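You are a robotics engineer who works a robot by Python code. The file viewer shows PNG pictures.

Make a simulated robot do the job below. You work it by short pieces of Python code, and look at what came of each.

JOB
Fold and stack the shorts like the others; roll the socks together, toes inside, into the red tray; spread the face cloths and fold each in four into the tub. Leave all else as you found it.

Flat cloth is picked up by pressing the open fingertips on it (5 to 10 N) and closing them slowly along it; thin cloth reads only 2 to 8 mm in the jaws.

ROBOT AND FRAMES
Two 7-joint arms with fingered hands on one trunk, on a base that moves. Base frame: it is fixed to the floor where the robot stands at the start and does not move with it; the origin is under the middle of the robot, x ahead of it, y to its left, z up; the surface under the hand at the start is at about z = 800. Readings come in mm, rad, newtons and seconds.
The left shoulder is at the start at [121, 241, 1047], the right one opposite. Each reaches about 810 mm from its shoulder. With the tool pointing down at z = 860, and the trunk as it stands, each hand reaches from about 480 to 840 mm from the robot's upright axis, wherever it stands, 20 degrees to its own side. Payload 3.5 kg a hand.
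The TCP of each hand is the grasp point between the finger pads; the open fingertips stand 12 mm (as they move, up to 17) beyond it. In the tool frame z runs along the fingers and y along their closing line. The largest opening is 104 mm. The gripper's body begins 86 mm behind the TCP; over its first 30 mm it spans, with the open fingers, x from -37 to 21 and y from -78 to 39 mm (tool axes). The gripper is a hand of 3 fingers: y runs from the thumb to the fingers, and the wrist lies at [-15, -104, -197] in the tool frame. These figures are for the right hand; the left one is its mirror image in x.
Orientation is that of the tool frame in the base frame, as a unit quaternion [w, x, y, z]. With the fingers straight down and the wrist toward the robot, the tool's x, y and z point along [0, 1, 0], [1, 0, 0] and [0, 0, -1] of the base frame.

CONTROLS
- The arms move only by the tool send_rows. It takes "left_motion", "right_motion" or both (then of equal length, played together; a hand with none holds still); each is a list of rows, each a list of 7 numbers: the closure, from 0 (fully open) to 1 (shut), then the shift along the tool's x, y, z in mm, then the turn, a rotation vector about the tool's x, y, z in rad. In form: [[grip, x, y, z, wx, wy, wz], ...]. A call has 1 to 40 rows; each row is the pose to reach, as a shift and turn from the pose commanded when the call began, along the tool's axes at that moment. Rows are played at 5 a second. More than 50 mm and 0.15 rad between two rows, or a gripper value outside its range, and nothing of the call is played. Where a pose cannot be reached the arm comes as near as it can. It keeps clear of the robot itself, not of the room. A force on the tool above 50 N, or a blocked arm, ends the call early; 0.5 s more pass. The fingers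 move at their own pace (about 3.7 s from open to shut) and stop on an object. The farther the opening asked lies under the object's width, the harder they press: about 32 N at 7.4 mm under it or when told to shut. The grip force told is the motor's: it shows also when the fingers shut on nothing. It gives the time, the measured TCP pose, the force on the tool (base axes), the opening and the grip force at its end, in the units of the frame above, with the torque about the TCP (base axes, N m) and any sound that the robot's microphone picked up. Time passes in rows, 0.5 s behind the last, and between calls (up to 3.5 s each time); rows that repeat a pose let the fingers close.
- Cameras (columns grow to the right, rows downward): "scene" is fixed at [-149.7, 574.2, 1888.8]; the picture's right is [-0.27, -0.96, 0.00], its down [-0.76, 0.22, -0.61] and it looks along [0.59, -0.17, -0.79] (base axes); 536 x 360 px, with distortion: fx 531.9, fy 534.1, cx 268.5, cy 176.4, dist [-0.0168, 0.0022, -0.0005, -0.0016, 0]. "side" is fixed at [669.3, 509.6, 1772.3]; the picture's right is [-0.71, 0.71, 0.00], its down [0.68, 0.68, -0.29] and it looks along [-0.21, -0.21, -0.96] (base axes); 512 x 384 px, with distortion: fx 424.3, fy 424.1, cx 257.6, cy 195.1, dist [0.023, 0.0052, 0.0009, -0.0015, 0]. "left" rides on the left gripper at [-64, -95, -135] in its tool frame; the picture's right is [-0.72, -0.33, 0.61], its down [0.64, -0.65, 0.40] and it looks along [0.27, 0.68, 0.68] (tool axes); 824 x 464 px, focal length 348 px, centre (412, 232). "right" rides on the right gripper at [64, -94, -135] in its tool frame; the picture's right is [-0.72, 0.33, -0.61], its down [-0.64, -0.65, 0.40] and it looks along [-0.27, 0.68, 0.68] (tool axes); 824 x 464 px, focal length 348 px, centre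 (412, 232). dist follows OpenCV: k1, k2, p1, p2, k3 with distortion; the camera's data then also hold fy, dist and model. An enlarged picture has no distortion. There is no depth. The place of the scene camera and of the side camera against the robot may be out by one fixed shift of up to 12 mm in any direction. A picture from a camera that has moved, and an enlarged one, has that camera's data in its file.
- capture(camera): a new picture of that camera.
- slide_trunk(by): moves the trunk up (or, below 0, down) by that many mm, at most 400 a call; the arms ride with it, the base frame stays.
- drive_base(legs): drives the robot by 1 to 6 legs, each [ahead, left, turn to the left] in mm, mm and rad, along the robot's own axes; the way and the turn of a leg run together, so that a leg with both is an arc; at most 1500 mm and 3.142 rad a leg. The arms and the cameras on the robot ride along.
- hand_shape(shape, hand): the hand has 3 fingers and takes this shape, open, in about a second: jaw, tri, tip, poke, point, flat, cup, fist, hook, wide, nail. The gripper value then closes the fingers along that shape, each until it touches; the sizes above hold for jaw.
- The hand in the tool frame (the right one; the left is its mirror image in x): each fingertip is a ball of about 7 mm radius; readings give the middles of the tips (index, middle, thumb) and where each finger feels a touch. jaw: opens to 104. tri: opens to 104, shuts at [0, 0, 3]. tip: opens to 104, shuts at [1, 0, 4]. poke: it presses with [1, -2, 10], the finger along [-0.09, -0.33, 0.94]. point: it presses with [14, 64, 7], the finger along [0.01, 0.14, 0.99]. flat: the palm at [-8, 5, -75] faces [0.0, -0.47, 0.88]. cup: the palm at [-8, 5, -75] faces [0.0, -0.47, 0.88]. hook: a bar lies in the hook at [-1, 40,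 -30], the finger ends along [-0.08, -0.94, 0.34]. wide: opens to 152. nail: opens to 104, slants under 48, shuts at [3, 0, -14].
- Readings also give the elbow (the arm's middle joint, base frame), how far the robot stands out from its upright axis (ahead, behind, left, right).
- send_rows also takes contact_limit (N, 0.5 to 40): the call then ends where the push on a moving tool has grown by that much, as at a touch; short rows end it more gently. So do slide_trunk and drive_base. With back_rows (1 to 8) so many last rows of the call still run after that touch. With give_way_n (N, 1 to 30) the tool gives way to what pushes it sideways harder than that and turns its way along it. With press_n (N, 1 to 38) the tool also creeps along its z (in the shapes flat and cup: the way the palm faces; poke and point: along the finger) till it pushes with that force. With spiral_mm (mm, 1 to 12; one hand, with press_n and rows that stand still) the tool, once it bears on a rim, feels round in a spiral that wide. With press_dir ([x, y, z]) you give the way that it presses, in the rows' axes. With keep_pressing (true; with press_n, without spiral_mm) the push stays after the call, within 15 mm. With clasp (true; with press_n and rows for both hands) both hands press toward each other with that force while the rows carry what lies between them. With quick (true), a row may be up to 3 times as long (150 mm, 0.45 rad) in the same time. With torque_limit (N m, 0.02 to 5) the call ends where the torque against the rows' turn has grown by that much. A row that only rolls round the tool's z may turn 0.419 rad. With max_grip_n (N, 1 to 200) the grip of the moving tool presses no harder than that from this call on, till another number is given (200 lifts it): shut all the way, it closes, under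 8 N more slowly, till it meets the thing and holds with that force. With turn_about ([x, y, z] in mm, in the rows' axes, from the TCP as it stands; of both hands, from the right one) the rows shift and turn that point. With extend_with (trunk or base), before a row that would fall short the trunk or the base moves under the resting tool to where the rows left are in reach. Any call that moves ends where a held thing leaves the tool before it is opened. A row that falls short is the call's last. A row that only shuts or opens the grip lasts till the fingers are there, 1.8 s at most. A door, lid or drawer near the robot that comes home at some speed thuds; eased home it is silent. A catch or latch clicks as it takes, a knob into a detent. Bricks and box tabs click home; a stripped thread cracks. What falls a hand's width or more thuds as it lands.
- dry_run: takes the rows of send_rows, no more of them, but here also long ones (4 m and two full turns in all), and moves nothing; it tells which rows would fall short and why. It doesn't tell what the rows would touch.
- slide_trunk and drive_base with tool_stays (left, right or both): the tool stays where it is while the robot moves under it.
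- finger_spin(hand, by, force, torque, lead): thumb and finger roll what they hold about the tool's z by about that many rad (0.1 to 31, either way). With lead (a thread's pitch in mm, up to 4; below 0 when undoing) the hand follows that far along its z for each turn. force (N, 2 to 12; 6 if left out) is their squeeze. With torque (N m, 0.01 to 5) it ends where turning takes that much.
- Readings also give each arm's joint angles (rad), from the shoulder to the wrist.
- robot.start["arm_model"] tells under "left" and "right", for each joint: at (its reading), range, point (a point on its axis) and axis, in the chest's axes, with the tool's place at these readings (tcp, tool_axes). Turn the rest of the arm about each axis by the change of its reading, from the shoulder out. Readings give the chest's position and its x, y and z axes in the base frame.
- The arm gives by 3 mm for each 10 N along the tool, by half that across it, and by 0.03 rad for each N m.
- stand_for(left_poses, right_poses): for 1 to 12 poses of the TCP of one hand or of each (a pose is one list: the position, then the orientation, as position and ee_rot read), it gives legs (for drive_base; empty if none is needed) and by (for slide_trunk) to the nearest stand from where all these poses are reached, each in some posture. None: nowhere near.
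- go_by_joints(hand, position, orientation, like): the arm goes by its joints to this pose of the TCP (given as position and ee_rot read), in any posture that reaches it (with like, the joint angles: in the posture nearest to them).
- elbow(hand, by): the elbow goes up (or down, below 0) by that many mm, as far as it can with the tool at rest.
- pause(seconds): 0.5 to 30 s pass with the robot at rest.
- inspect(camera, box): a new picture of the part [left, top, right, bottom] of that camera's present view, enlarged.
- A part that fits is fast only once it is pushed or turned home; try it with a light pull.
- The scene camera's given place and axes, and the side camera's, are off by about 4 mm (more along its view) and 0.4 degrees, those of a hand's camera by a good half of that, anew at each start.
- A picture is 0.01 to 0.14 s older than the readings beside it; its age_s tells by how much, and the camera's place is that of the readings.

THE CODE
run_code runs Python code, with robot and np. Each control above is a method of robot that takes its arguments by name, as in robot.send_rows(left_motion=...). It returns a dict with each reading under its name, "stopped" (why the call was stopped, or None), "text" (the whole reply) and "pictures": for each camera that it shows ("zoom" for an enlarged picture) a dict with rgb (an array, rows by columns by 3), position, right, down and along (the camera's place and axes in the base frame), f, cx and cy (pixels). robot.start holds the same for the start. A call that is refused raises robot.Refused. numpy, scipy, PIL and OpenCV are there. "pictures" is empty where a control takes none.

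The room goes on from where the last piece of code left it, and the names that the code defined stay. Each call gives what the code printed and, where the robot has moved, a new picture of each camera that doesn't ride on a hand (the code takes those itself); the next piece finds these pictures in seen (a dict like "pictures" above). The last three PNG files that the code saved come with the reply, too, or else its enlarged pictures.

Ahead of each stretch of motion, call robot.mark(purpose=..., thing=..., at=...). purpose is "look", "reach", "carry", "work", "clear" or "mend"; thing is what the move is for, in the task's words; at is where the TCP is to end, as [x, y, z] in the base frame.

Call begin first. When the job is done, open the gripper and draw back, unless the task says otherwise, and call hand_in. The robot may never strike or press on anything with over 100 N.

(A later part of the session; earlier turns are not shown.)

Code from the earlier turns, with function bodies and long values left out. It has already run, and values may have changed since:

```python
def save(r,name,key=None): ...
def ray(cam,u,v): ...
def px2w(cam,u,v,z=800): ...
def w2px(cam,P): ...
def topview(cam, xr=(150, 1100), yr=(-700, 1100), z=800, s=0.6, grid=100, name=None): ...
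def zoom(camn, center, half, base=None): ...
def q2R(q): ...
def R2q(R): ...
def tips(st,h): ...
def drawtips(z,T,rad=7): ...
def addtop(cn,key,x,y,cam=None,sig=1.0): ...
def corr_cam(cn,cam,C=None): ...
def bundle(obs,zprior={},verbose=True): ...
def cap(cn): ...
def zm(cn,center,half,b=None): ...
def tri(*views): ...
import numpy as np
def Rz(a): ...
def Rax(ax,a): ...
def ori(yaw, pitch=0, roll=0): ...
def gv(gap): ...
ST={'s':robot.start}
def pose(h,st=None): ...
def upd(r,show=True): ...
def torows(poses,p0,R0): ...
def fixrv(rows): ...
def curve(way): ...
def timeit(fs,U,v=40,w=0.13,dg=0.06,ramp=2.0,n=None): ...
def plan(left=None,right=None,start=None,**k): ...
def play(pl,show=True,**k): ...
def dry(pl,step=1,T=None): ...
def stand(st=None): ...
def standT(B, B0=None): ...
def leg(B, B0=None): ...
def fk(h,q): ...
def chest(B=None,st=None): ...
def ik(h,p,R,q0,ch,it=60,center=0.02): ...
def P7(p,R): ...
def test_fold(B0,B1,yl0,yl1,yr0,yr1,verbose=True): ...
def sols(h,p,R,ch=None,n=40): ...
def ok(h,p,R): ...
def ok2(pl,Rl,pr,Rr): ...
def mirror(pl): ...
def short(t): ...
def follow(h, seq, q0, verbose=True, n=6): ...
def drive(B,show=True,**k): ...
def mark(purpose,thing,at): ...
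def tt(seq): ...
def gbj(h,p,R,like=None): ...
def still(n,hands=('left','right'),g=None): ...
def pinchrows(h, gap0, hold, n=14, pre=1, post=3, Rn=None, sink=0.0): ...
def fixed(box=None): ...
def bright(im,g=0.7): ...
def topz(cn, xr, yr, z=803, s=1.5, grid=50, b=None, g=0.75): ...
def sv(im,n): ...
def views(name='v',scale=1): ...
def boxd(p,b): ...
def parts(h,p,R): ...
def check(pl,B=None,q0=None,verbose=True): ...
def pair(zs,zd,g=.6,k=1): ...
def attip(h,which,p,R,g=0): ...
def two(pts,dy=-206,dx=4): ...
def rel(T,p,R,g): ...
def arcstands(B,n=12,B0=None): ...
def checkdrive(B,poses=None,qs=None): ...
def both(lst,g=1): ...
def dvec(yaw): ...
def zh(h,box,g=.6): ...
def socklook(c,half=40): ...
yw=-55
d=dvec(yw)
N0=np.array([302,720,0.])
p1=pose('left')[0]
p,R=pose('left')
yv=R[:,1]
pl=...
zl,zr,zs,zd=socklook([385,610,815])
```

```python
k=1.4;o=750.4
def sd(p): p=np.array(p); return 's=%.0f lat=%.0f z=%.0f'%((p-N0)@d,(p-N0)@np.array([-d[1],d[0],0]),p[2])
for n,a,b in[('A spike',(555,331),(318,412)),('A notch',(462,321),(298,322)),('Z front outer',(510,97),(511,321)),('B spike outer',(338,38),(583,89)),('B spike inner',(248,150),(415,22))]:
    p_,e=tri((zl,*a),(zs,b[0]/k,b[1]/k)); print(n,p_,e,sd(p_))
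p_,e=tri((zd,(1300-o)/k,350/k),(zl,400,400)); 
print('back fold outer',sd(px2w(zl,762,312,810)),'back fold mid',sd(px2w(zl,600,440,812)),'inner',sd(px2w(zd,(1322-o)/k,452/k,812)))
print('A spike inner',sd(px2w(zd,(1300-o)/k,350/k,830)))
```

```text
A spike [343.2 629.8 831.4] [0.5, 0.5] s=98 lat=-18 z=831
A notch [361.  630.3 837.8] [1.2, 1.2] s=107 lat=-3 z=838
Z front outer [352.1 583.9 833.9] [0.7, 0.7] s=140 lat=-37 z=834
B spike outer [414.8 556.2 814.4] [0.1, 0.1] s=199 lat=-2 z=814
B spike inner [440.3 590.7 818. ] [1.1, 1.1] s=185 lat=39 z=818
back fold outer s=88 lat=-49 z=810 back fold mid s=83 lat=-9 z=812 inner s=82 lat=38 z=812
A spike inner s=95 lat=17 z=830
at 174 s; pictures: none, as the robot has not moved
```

```python
lt=np.array([-d[1],d[0],0])
def SP(s,l,z): return N0+d*s+lt*l+[0,0,z]
Rl=ori(yw,14)
mark('mend','socks (straighten the bent toe tip)',SP(245,8,845))
pl=plan(left=[attip('left','t',SP(88,-3,852),Rl),attip('left','t',SP(88,-3,836),Rl),attip('left','t',SP(140,2,833),Rl),attip('left','t',SP(186,8,826),Rl)],v=[20,14,12,12,12])
check(pl); print(len(pl['left']),short(dry(pl)))
r=play(pl)
zl,zr,zs,zd=socklook([385,610,815])
```

```text
left clearance (70, 'elbow', 'leftwall', 1) joint margin (np.float64(0.59), 4, 1) ikerr 0 q_end [ 1.62  0.8  -1.41  1.83  1.87 -0.82 -0.6 ]
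14 every row is in reach
t 177.5 stopped: None base [18.0, 228.3, 0.489]
  left [447.1, 525.3, 841.4] F [-0.2, 1.2, -0.7] gap 96.1 gf 0.2 q [1.64, 0.8, -1.43, 1.83, 1.89, -0.81, -0.61]
  right [624.3, 367.2, 928.3] F [0.3, 0.0, 0.2] gap 61.2 gf 0.1 q [1.6, 0.63, -0.89, 1.46, 1.61, -1.49, -0.48]
   > left joints allow a turn about the tool's z of: [2.618, -2.967]
at 181 s; pictures: scene, side, a.png, b.png, c.png
```

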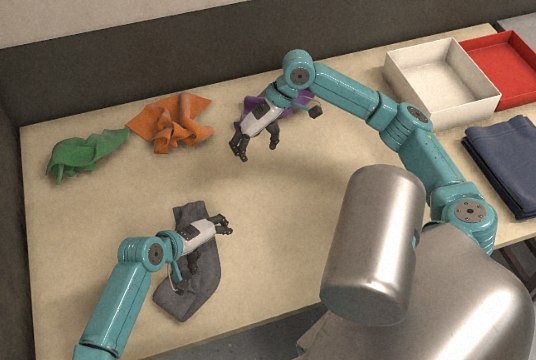

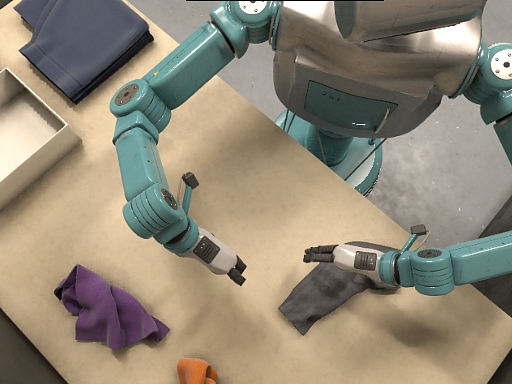

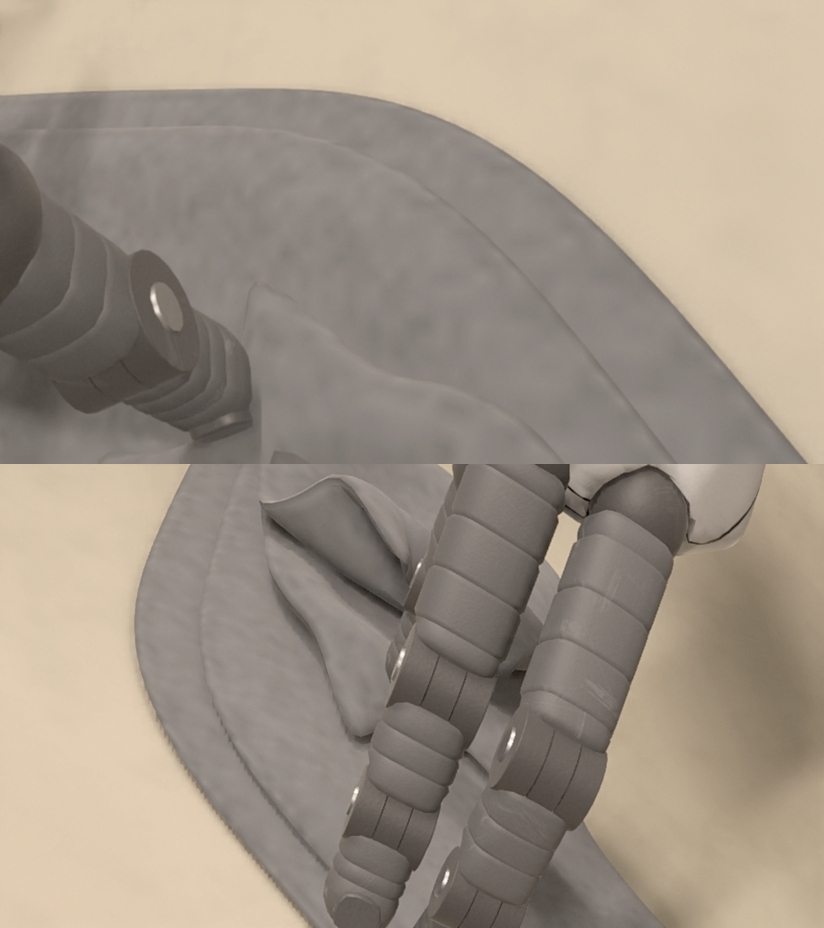

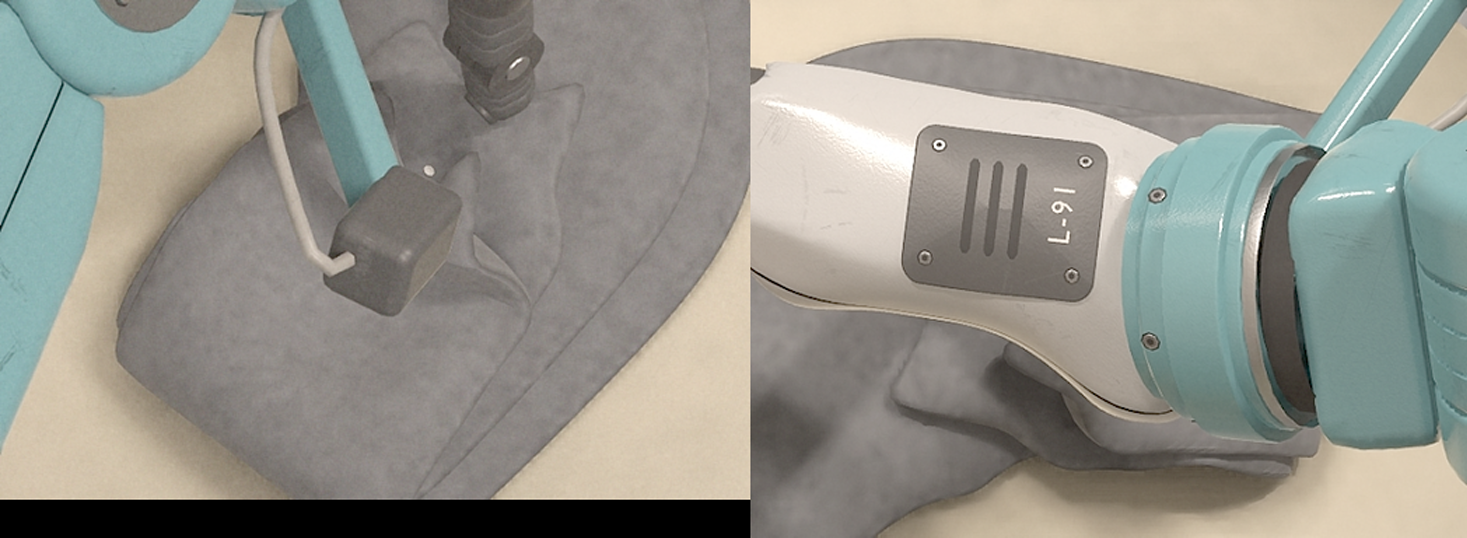

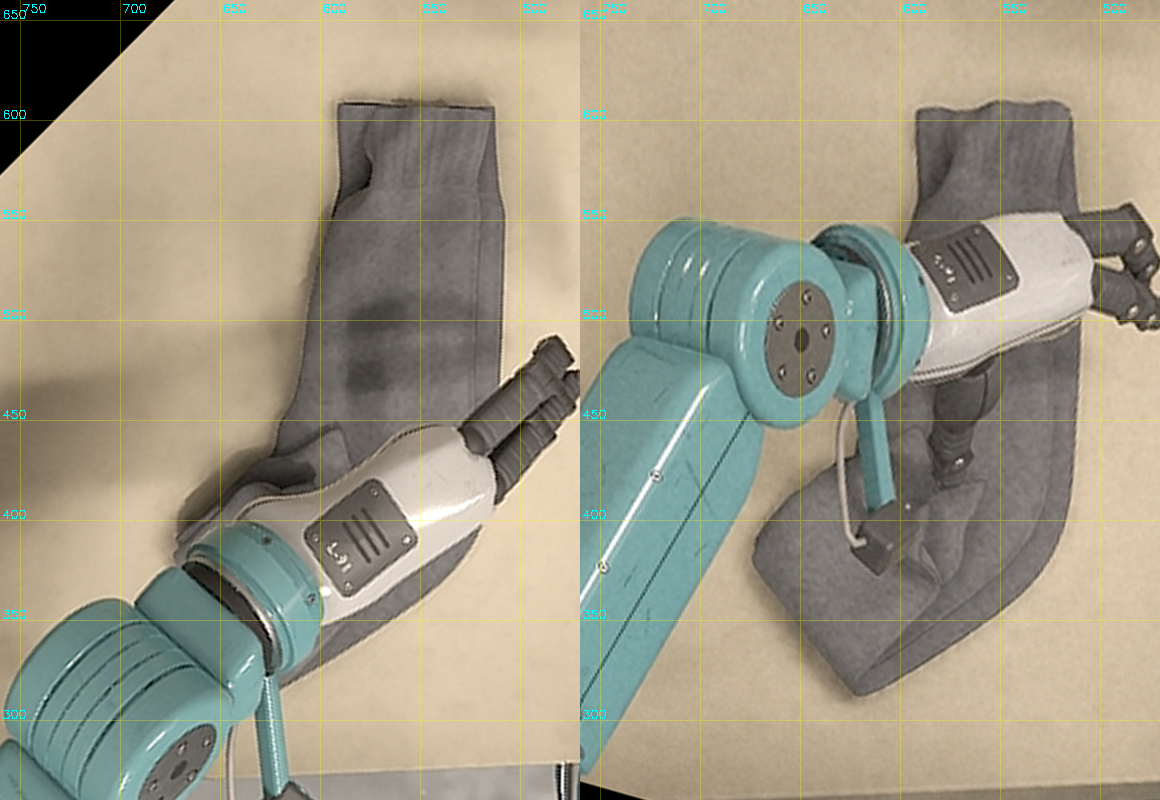

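```python
print(ST['s']['left_fingertips'])
yw=-50; d2=dvec(yw)
def tiploc(h,which,gap):
    y=gap/2+7
    return np.array([(2 if h=='left' else -2.5),y,3.3]) if which=='f' else np.array([0,-y,2.5])
def at2(h,which,p,R,gap): return (np.array(p,float)-R@tiploc(h,which,gap),R,gv(gap))
mark('work','socks (roll from the toes)',SP(90,0,815))
F0=SP(207,12,0)
way=[(SP(190,8,872),ori(-52,-2),0),at2('left','f',F0+[0,0,836],ori(yw,-20),97),at2('left','f',F0+[0,0,815],ori(yw,-20),97),
     at2('left','f',F0-d2*26+[0,0,814.5],ori(yw,-18),97),at2('left','f',F0-d2*29+[0,0,814.5],ori(yw,2),97)]
way=[(a[0],a[1],0) for a in way]
pl=plan(left=way,v=[30,30,16,10,10,10]); check(pl); print(len(pl['left']),short(dry(pl)))
r=play(pl); print(tips(r,'left').round(1),[sd(t) for t in tips(r,'left')])
zl,zr,zs,zd=socklook([375,615,815])
```

```text
[[-6.6, 58.6, 3.2], [11.2, 59.2, 4.6], [-0.3, -58.2, 2.5]]
left clearance (70, 'elbow', 'leftwall', 12) joint margin (np.float64(0.58), 4, 11) ikerr 0 q_end [ 1.71  1.06 -1.53  1.93  1.85 -0.93 -0.62]
14 every row is in reach
t 185.3 stopped: None base [18.1, 228.3, 0.489]
  left [375.0, 621.1, 816.2] F [0.1, 0.4, 0.1] gap 96.1 gf 0.1 q [1.73, 1.06, -1.55, 1.94, 1.85, -0.92, -0.62]
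  right [624.4, 367.3, 928.4] F [0.6, -0.1, -0.1] gap 61.2 gf 0.1 q [1.6, 0.63, -0.89, 1.47, 1.61, -1.5, -0.48]
   > left joints allow a turn about the tool's z of: [2.793, -2.967]
[[407.8 572.  815.1]
 [421.8 583.  813.9]
 [337.4 665.3 811.6]] ['s=182 lat=2 z=815', 's=181 lat=20 z=814', 's=65 lat=-2 z=812']
at 189 s; pictures: scene, side, a.png, b.png, c.png
```

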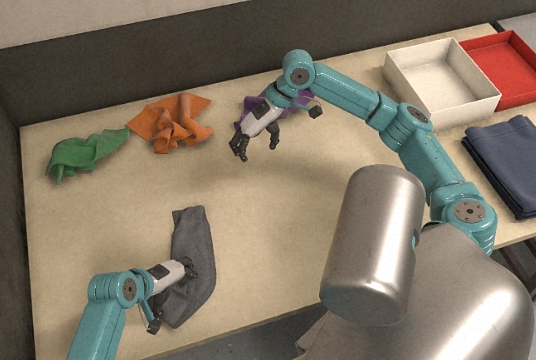

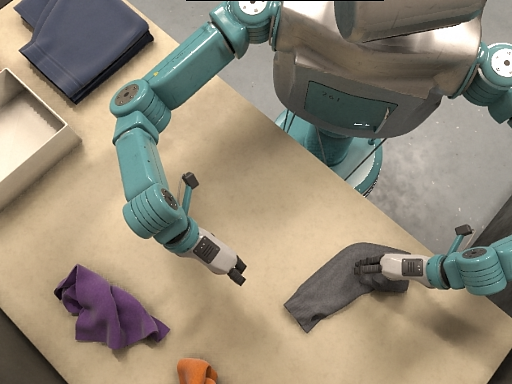

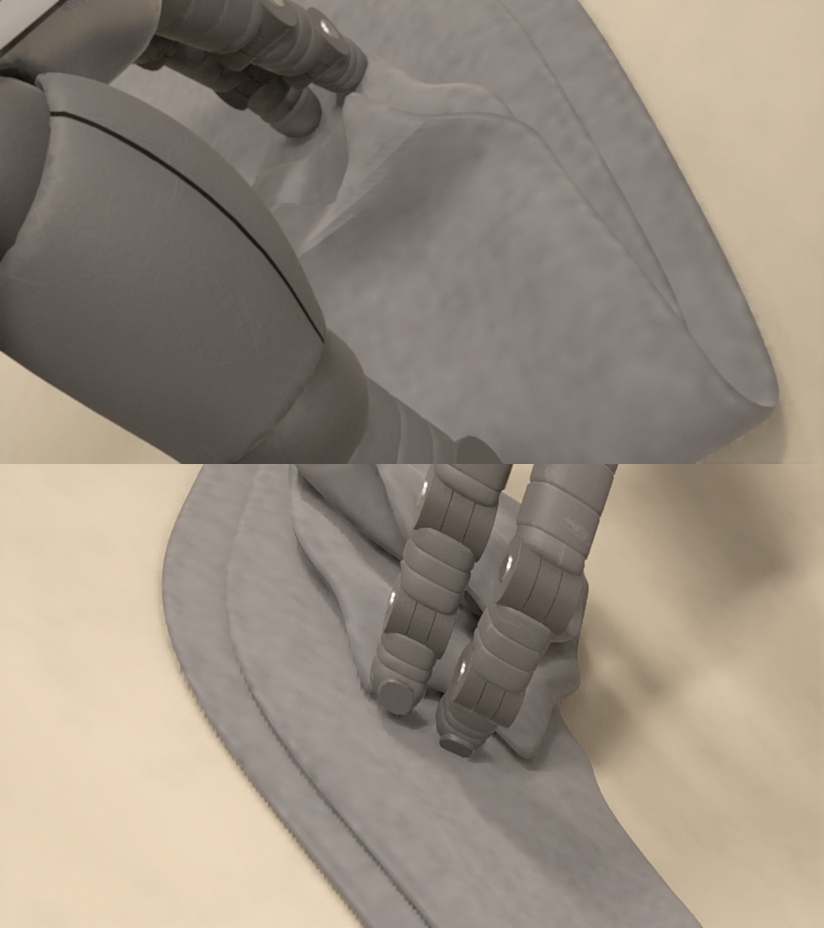

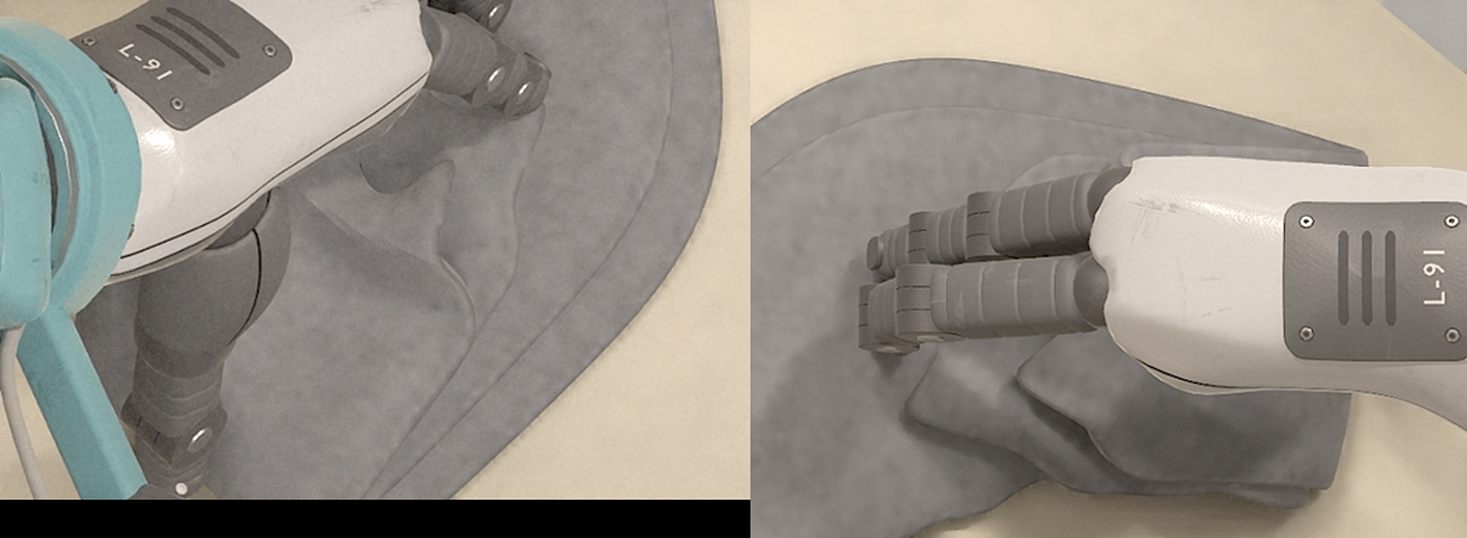

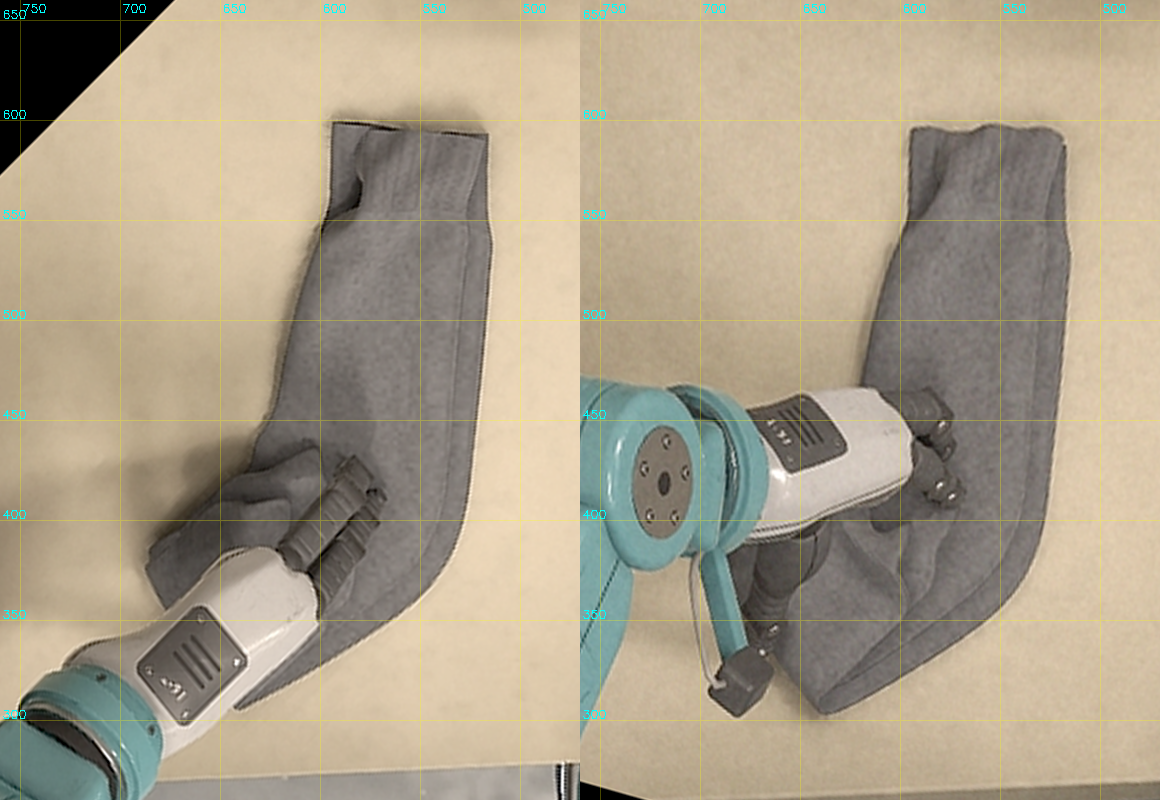

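```python
mark('reach','socks (steady the cuffs)',[562,556,816])
Rp=ori(86,-0.5)
pl=plan(right=[([580,520,880],ori(92),gv(45)),([562,556,845],Rp,gv(38)),([562,556,822],Rp,gv(38))],v=[35,35,20,12]); check(pl); print(short(dry(pl)))
r=play(pl,show=False)
r=upd(robot.send_rows(**still(3,hands=('right',)),press_n=4,keep_pressing=True))
mark('work','socks (roll from the toes)',SP(90,0,818))
p,R=pose('left'); yd=R[:,1].copy(); yd[2]=0; yd/=np.linalg.norm(yd)
rows=[]
for f in np.linspace(0,1,15)[1:]:
    gap=103-(103-22)*f; rows.append((p-yd*(103-gap)/2+[0,0,1.5*f],R,gv(gap)))
r=play({'left':rows+[rows[-1]]}); print([sd(t) for t in tips(r,'left')])
zl,zr,zs,zd=socklook([355,645,820])
```

```text
right clearance (79, 'palm', 'table', 10) joint margin (np.float64(0.52), 6, 0) ikerr 0 q_end [ 1.54  0.16 -1.14  1.23  1.19 -1.17 -0.07]
every row is in reach
t 193.2 stopped: None base [18.0, 228.3, 0.489]
  left [374.9, 621.0, 816.2] F [-0.2, 0.4, 0.2] gap 96.1 gf 0.1 q [1.73, 1.06, -1.55, 1.94, 1.85, -0.92, -0.62]
  right [561.5, 555.6, 817.0] F [0.4, 0.1, 0.5] gap 37.5 gf 0.1 q [1.52, 0.16, -1.13, 1.22, 1.17, -1.17, -0.08]
   > right joints allow a turn about the tool's z of: [1.92, -0.698]
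t 196.9 stopped: None base [18.0, 228.3, 0.489]
  left [348.7, 651.9, 817.6] F [0.5, 0.3, 0.3] gap 24.2 gf 2.8 q [1.7, 1.17, -1.52, 1.94, 1.92, -0.96, -0.74]
  right [561.6, 556.5, 813.6] F [0.2, 0.5, 3.5] gap 38.4 gf 0.1 q [1.52, 0.16, -1.13, 1.22, 1.17, -1.16, -0.09]
   > left joints allow a turn about the tool's z of: [2.793, -2.967]
['s=100 lat=-6 z=815', 's=100 lat=12 z=814', 's=65 lat=-2 z=815']
at 198 s; pictures: scene, side, a.png, b.png, c.png
```

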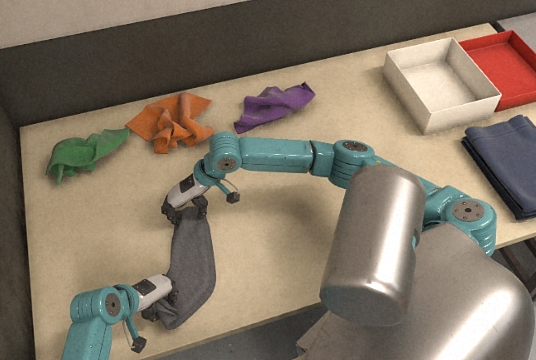

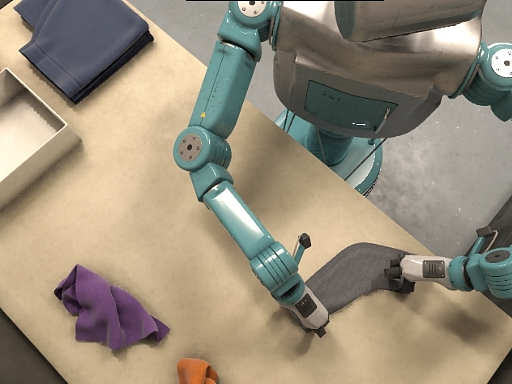

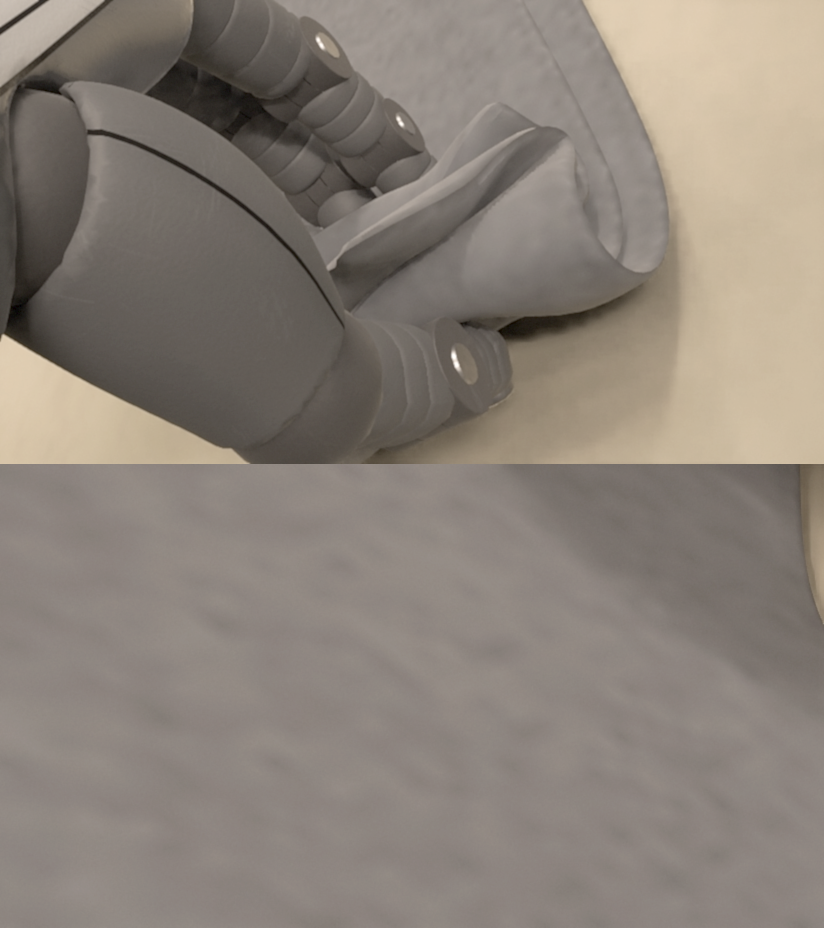

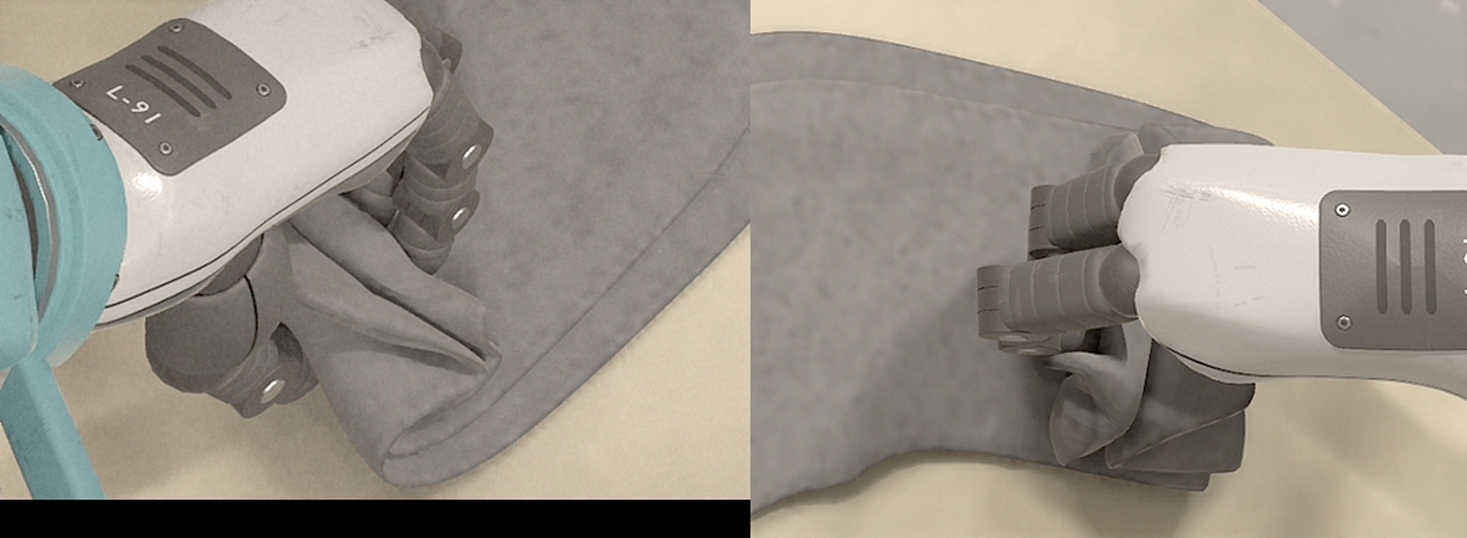

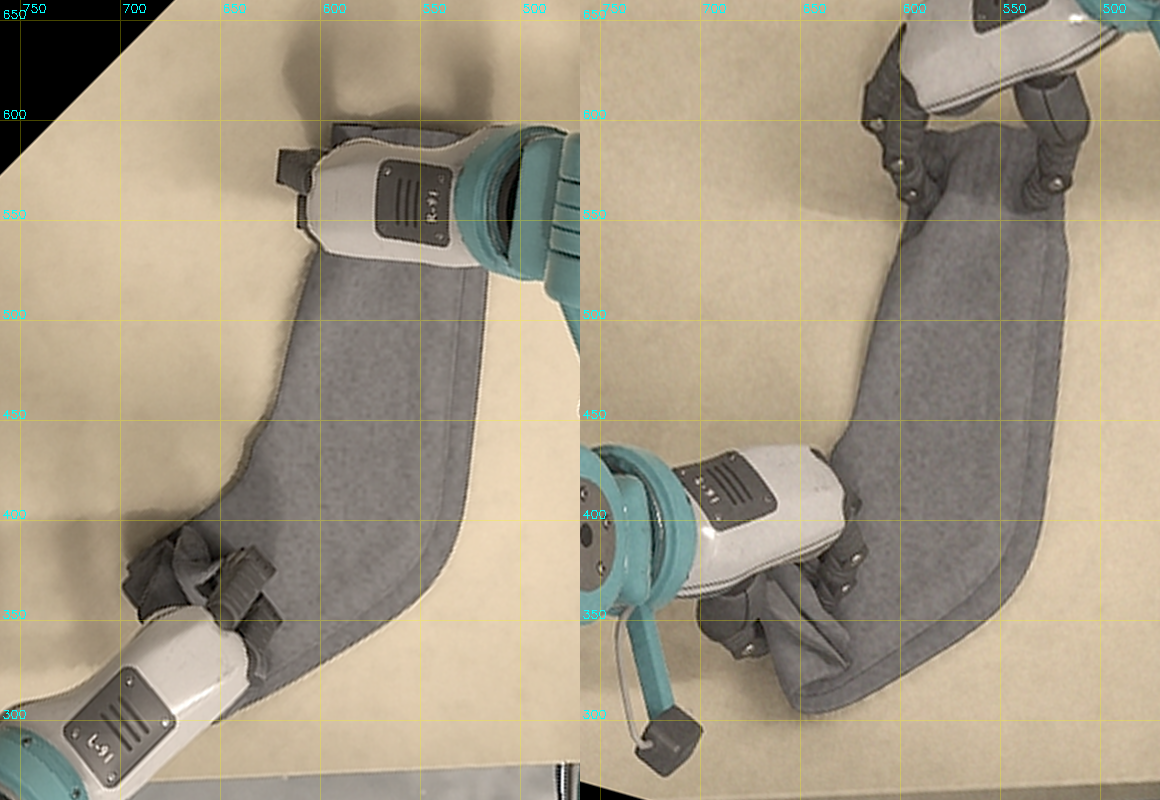

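```python
mark('clear','socks (cuffs)',[620,330,915])
pl=plan(right=[([562,552,850],Rp,gv(40)),([595,440,900],ori(105),gv(50)),([620,330,915],ori(122),gv(60))],v=40); print(short(dry(pl)))
r=play(pl,show=False)
mark('work','socks (roll from the toes)',[373,628,837])
p,R=pose('left'); g=gv(14)
pl=plan(left=[(p,R,g),(p+dvec(-50)*10+[0,0,7],ori(-48,-25),g),(p+dvec(-47)*34+[0,0,19],ori(-42,-66),g)],v=14,w=0.12,dg=0.04)
check(pl); print(len(pl['left']),short(dry(pl)))
r=play(pl,max_grip_n=8)
zl,zr,zs,zd=socklook([375,625,825])
```

```text
every row is in reach
left clearance (51, 'palm', 'table', 13) joint margin (np.float64(0.17), 6, 13) ikerr 0 q_end [ 1.96  0.28 -1.86  1.42  1.66 -1.84 -0.11]
14 every row is in reach
t 203.7 stopped: None base [18.0, 228.3, 0.489]
  left [371.8, 626.7, 837.0] F [-1.1, -0.8, 4.5] gap 13.1 gf 0.0 q [1.98, 0.27, -1.9, 1.42, 1.69, -1.81, -0.11]
  right [620.0, 329.5, 913.7] F [0.4, 0.2, 0.3] gap 57.5 gf 0.0 q [1.57, 0.63, -0.85, 1.34, 1.76, -1.69, -0.94]
   > left joints allow a turn about the tool's z of: [0.873, -1.92]
at 204 s; pictures: scene, side, a.png, b.png, c.png
```

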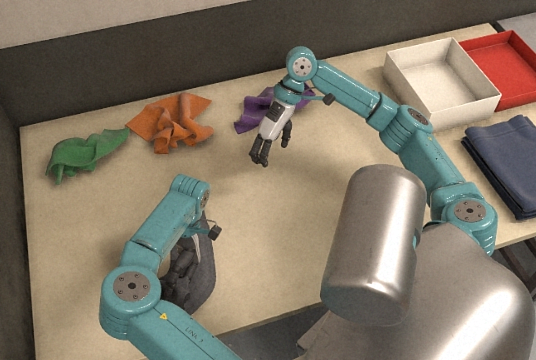

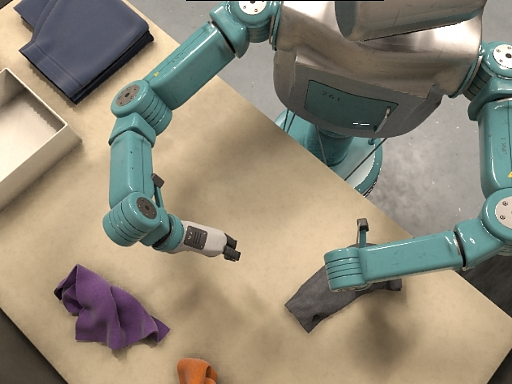

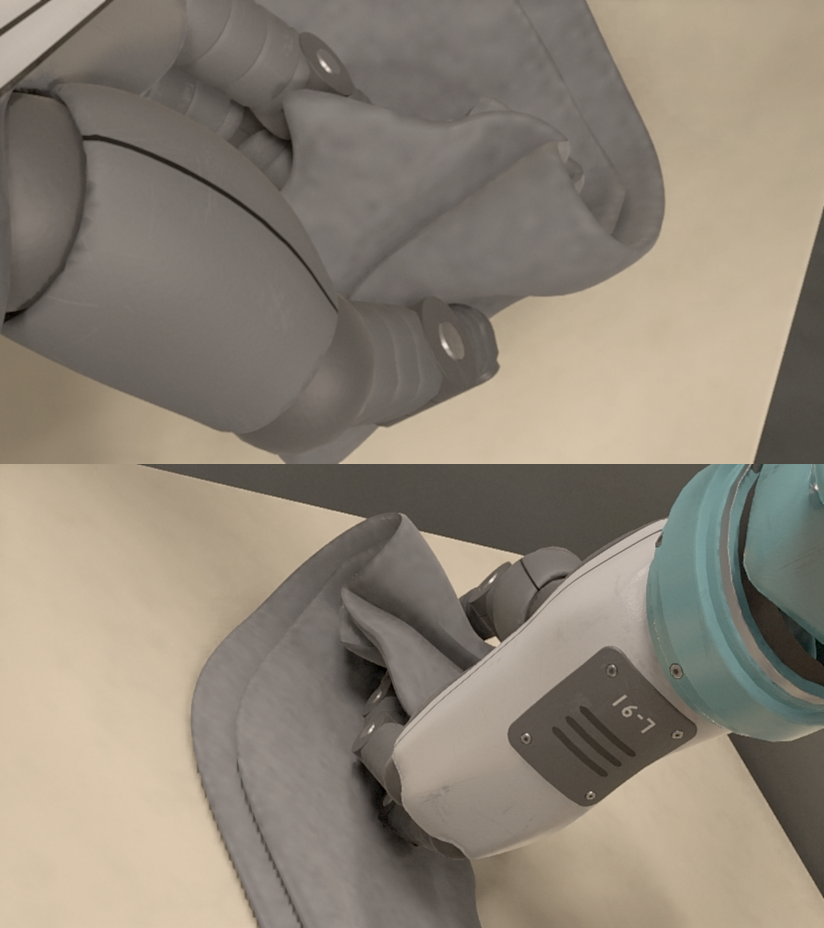

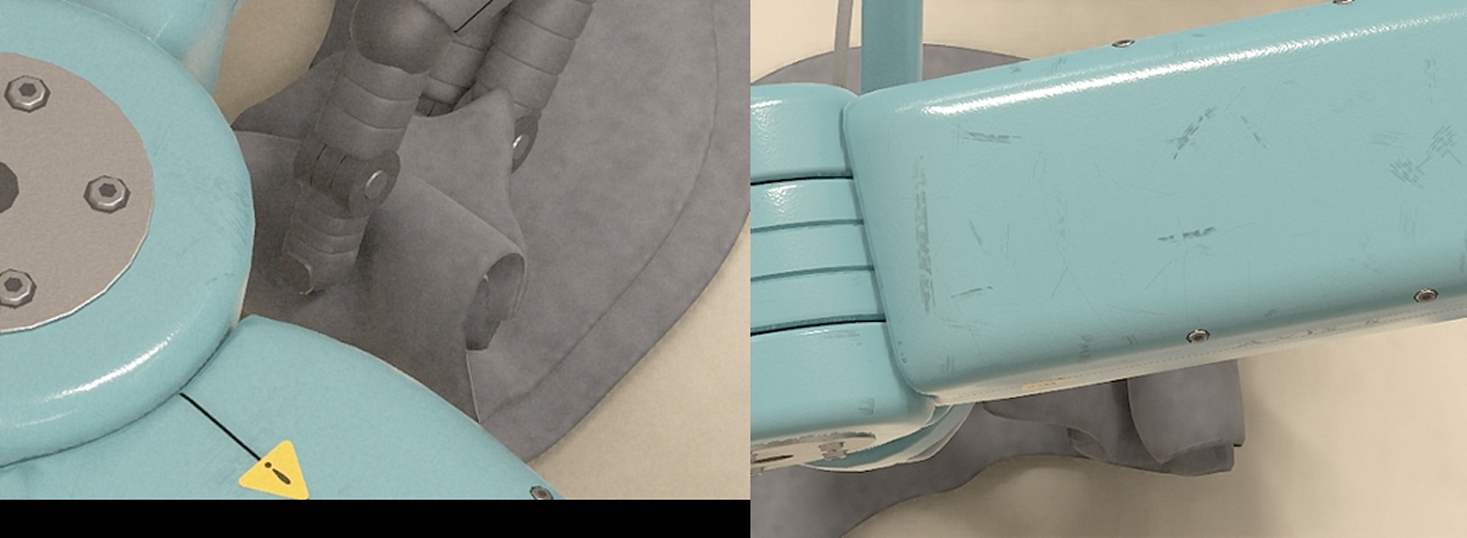

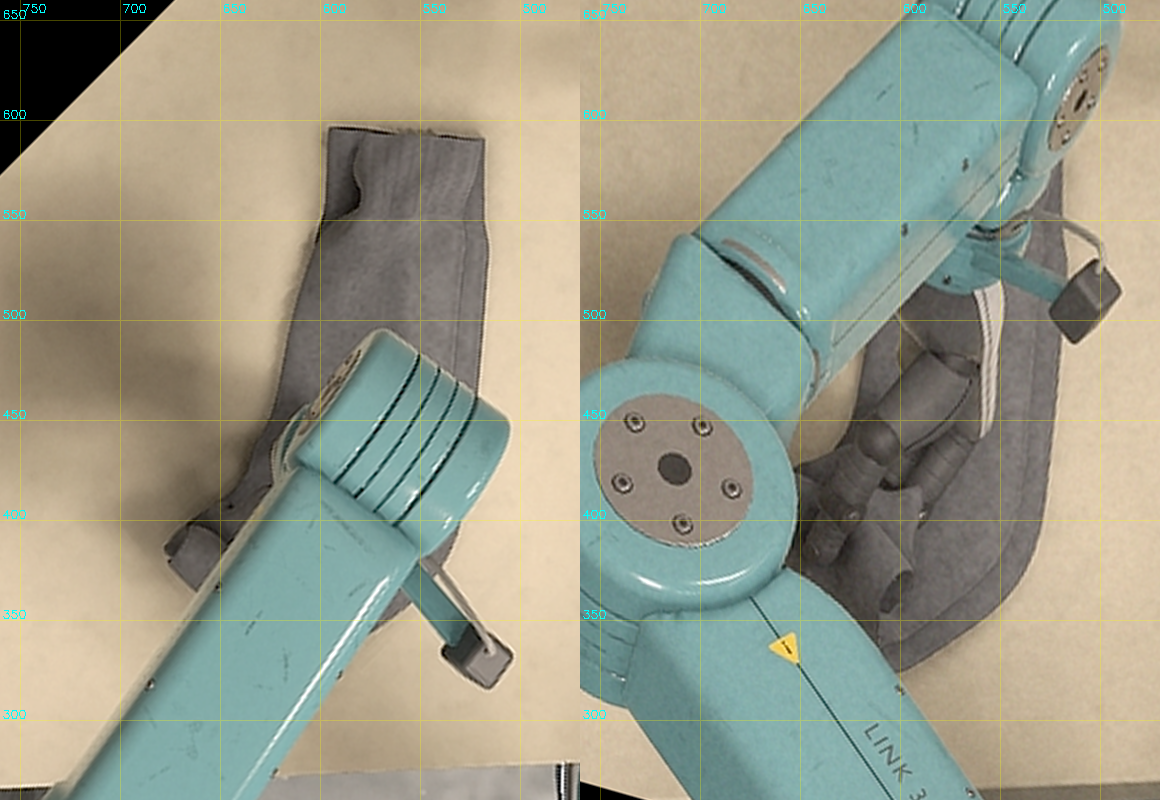

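```python
p,R=pose('left'); Tt=tips(ST['s'],'left')[2]; print(Tt)
dd=dvec(-42)
way=[at2('left','t',Tt+dd*10+[0,0,2],ori(-42,-50),24),at2('left','t',Tt+dd*20+[0,0,-2],ori(-41,-24),48),at2('left','t',Tt+dd*28+[0,0,-9],ori(-40,2),70)]
pl=plan(left=way,v=14,w=0.12,dg=0.05); check(pl); print(len(pl['left']),short(dry(pl)))
r=play(pl); print(tips(r,'left').round())
zl,zr,zs,zd=socklook([380,620,825])
```

```text
[365.05829099 632.66247568 849.29870901]
left clearance (54, 'palm', 'table', 0) joint margin (np.float64(0.22), 6, 0) ikerr 0 q_end [ 1.79  0.92 -1.54  1.94  1.66 -0.9  -0.21]
14 every row is in reach
t 207.0 stopped: None base [18.0, 228.3, 0.489]
  left [417.9, 587.2, 844.3] F [0.6, 0.9, -0.9] gap 72.5 gf 0.0 q [1.8, 0.92, -1.54, 1.95, 1.66, -0.9, -0.22]
  right [620.2, 329.5, 913.9] F [0.2, 0.3, 0.0] gap 57.5 gf 0.1 q [1.57, 0.63, -0.85, 1.35, 1.76, -1.69, -0.93]
   > left joints allow a turn about the tool's z of: [2.967, -3.316]
[[446. 555. 842.]
 [457. 569. 842.]
 [386. 614. 839.]]
at 207 s; pictures: scene, side, a.png, b.png, c.png
```

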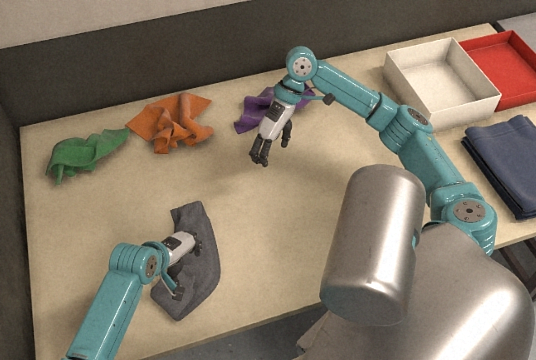

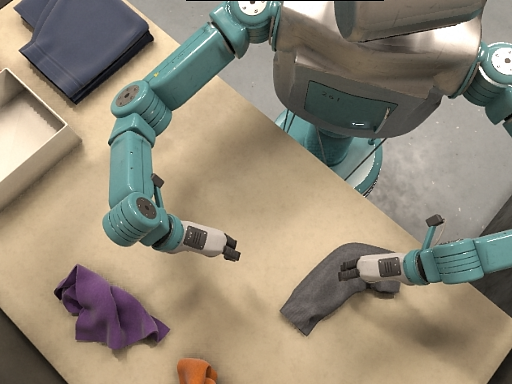

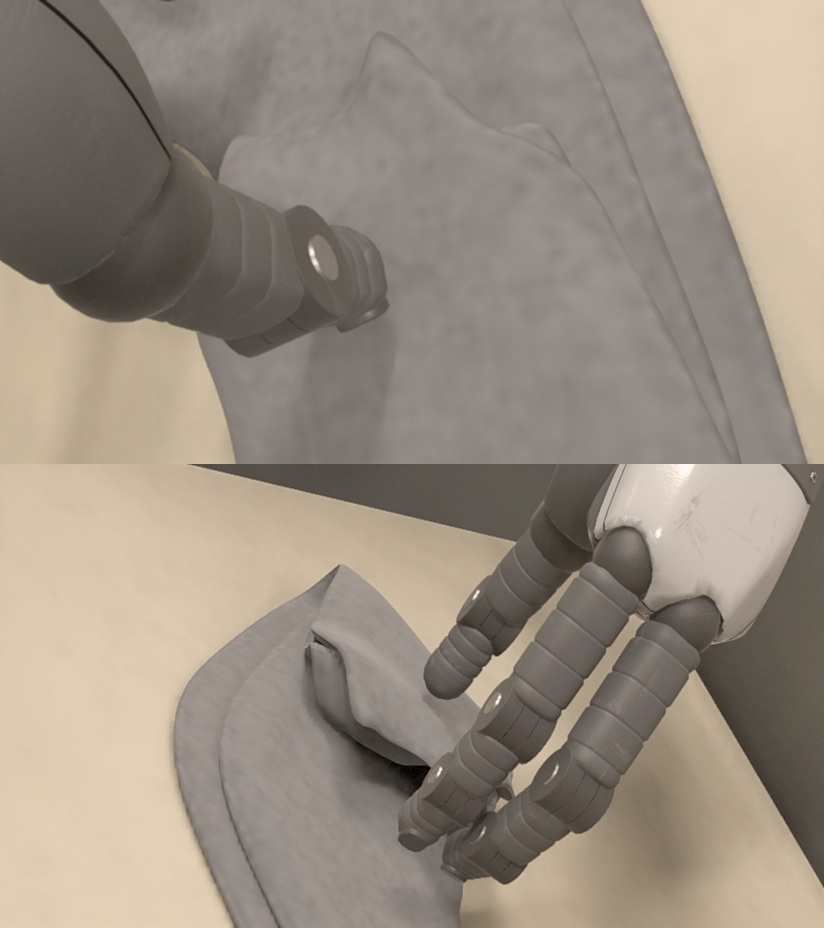

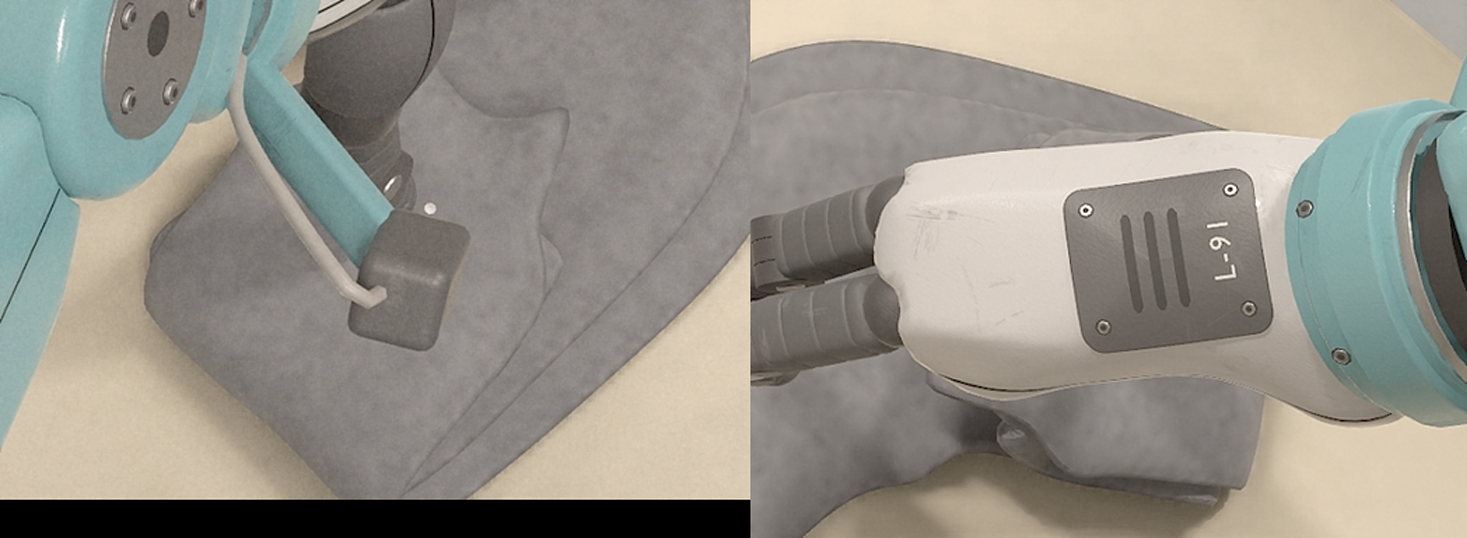

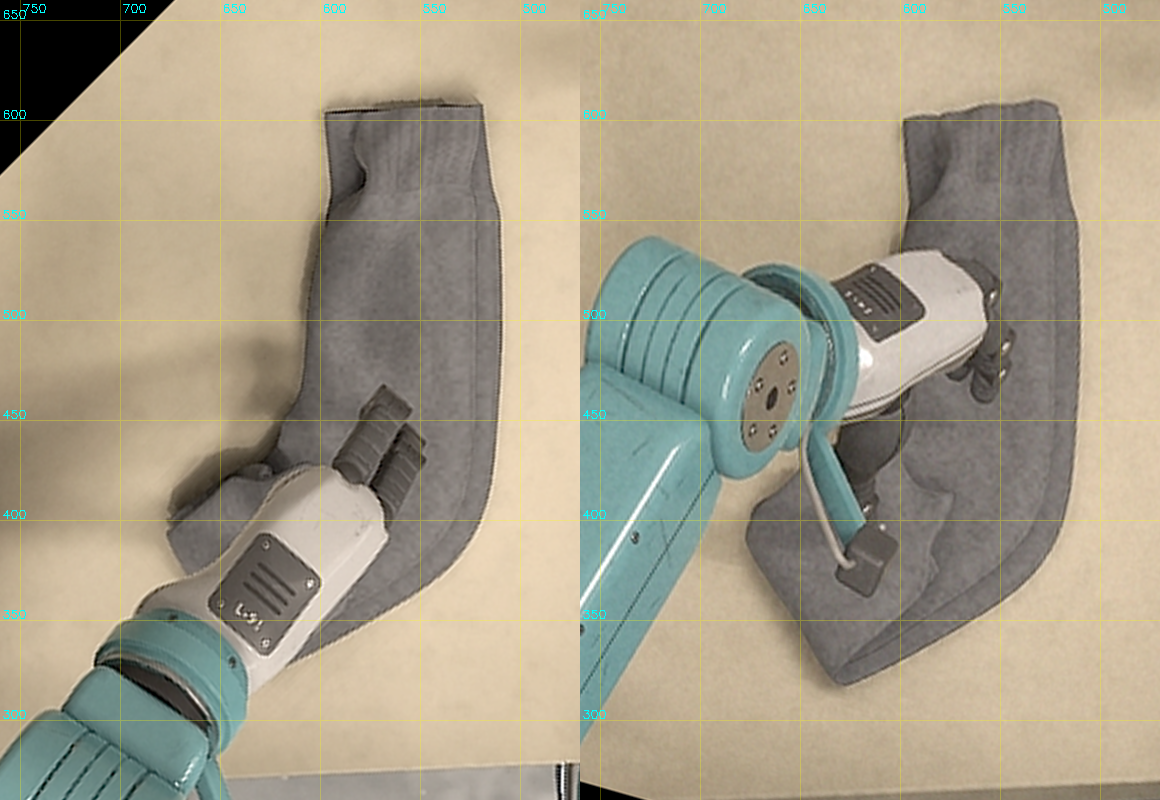

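```python
k=1.4;o=750.4
print('back outer',px2w(zs,400/k,497/k,810).round(),'back inner',px2w(zs,146/k,305/k,812).round(),px2w(zd,(1245-o)/k,488/k,818).round())
print('A spike',tri((zl,380,35),(zs,567/k,112/k)),'B front outer',tri((zl,545,127),(zs,560/k,262/k)))
bk=np.array([349,651,0.]); yw=-50; d=dvec(yw)
R40=ori(yw,38)
way=[at2('left','t',[362,640,862],ori(-46,16),62),at2('left','t',bk-d*16+[0,0,838],ori(yw,32),50),at2('left','t',bk-d*13+[0,0,809.5],R40,44),at2('left','t',bk+d*4+[0,0,809],R40,40)]
pl=plan(left=way,v=[22,22,14,10,8],w=0.13); check(pl); print(len(pl['left']),short(dry(pl)))
r=play(pl); print(tips(r,'left').round())
zl,zr,zs,zd=socklook([365,635,820])
```

```text
back outer [326. 628. 810.] back inner [389. 677. 812.] [395. 676. 818.]
A spike (array([398.9, 572. , 834.4]), [0.1, 0.1]) B front outer (array([362.9, 580.9, 831.9]), [0.0, 0.0])
left clearance (55, 'palm', 'table', 9) joint margin (np.float64(0.1), 5, 8) ikerr 0 q_end [ 1.23  1.25 -1.25  1.8   2.74 -0.78 -1.63]
12 every row is in reach
t 210.0 stopped: None base [18.0, 228.3, 0.489]
  left [364.0, 632.6, 827.5] F [-0.1, 1.9, 1.5] gap 40.2 gf 0.1 q [1.14, 1.24, -1.13, 1.81, 2.68, -0.8, -1.57]
  right [620.1, 329.5, 914.1] F [0.2, -0.1, 0.0] gap 57.5 gf 0.1 q [1.57, 0.63, -0.85, 1.35, 1.76, -1.69, -0.93]
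   > left_touch: [-, -, [-4.4, -29.5, 11.8]]
   > left joints allow a turn about the tool's z of: [2.443, -0.698]
[[375. 612. 841.]
 [387. 622. 841.]
 [353. 647. 810.]]
at 210 s; pictures: scene, side, a.png, b.png, c.png
```

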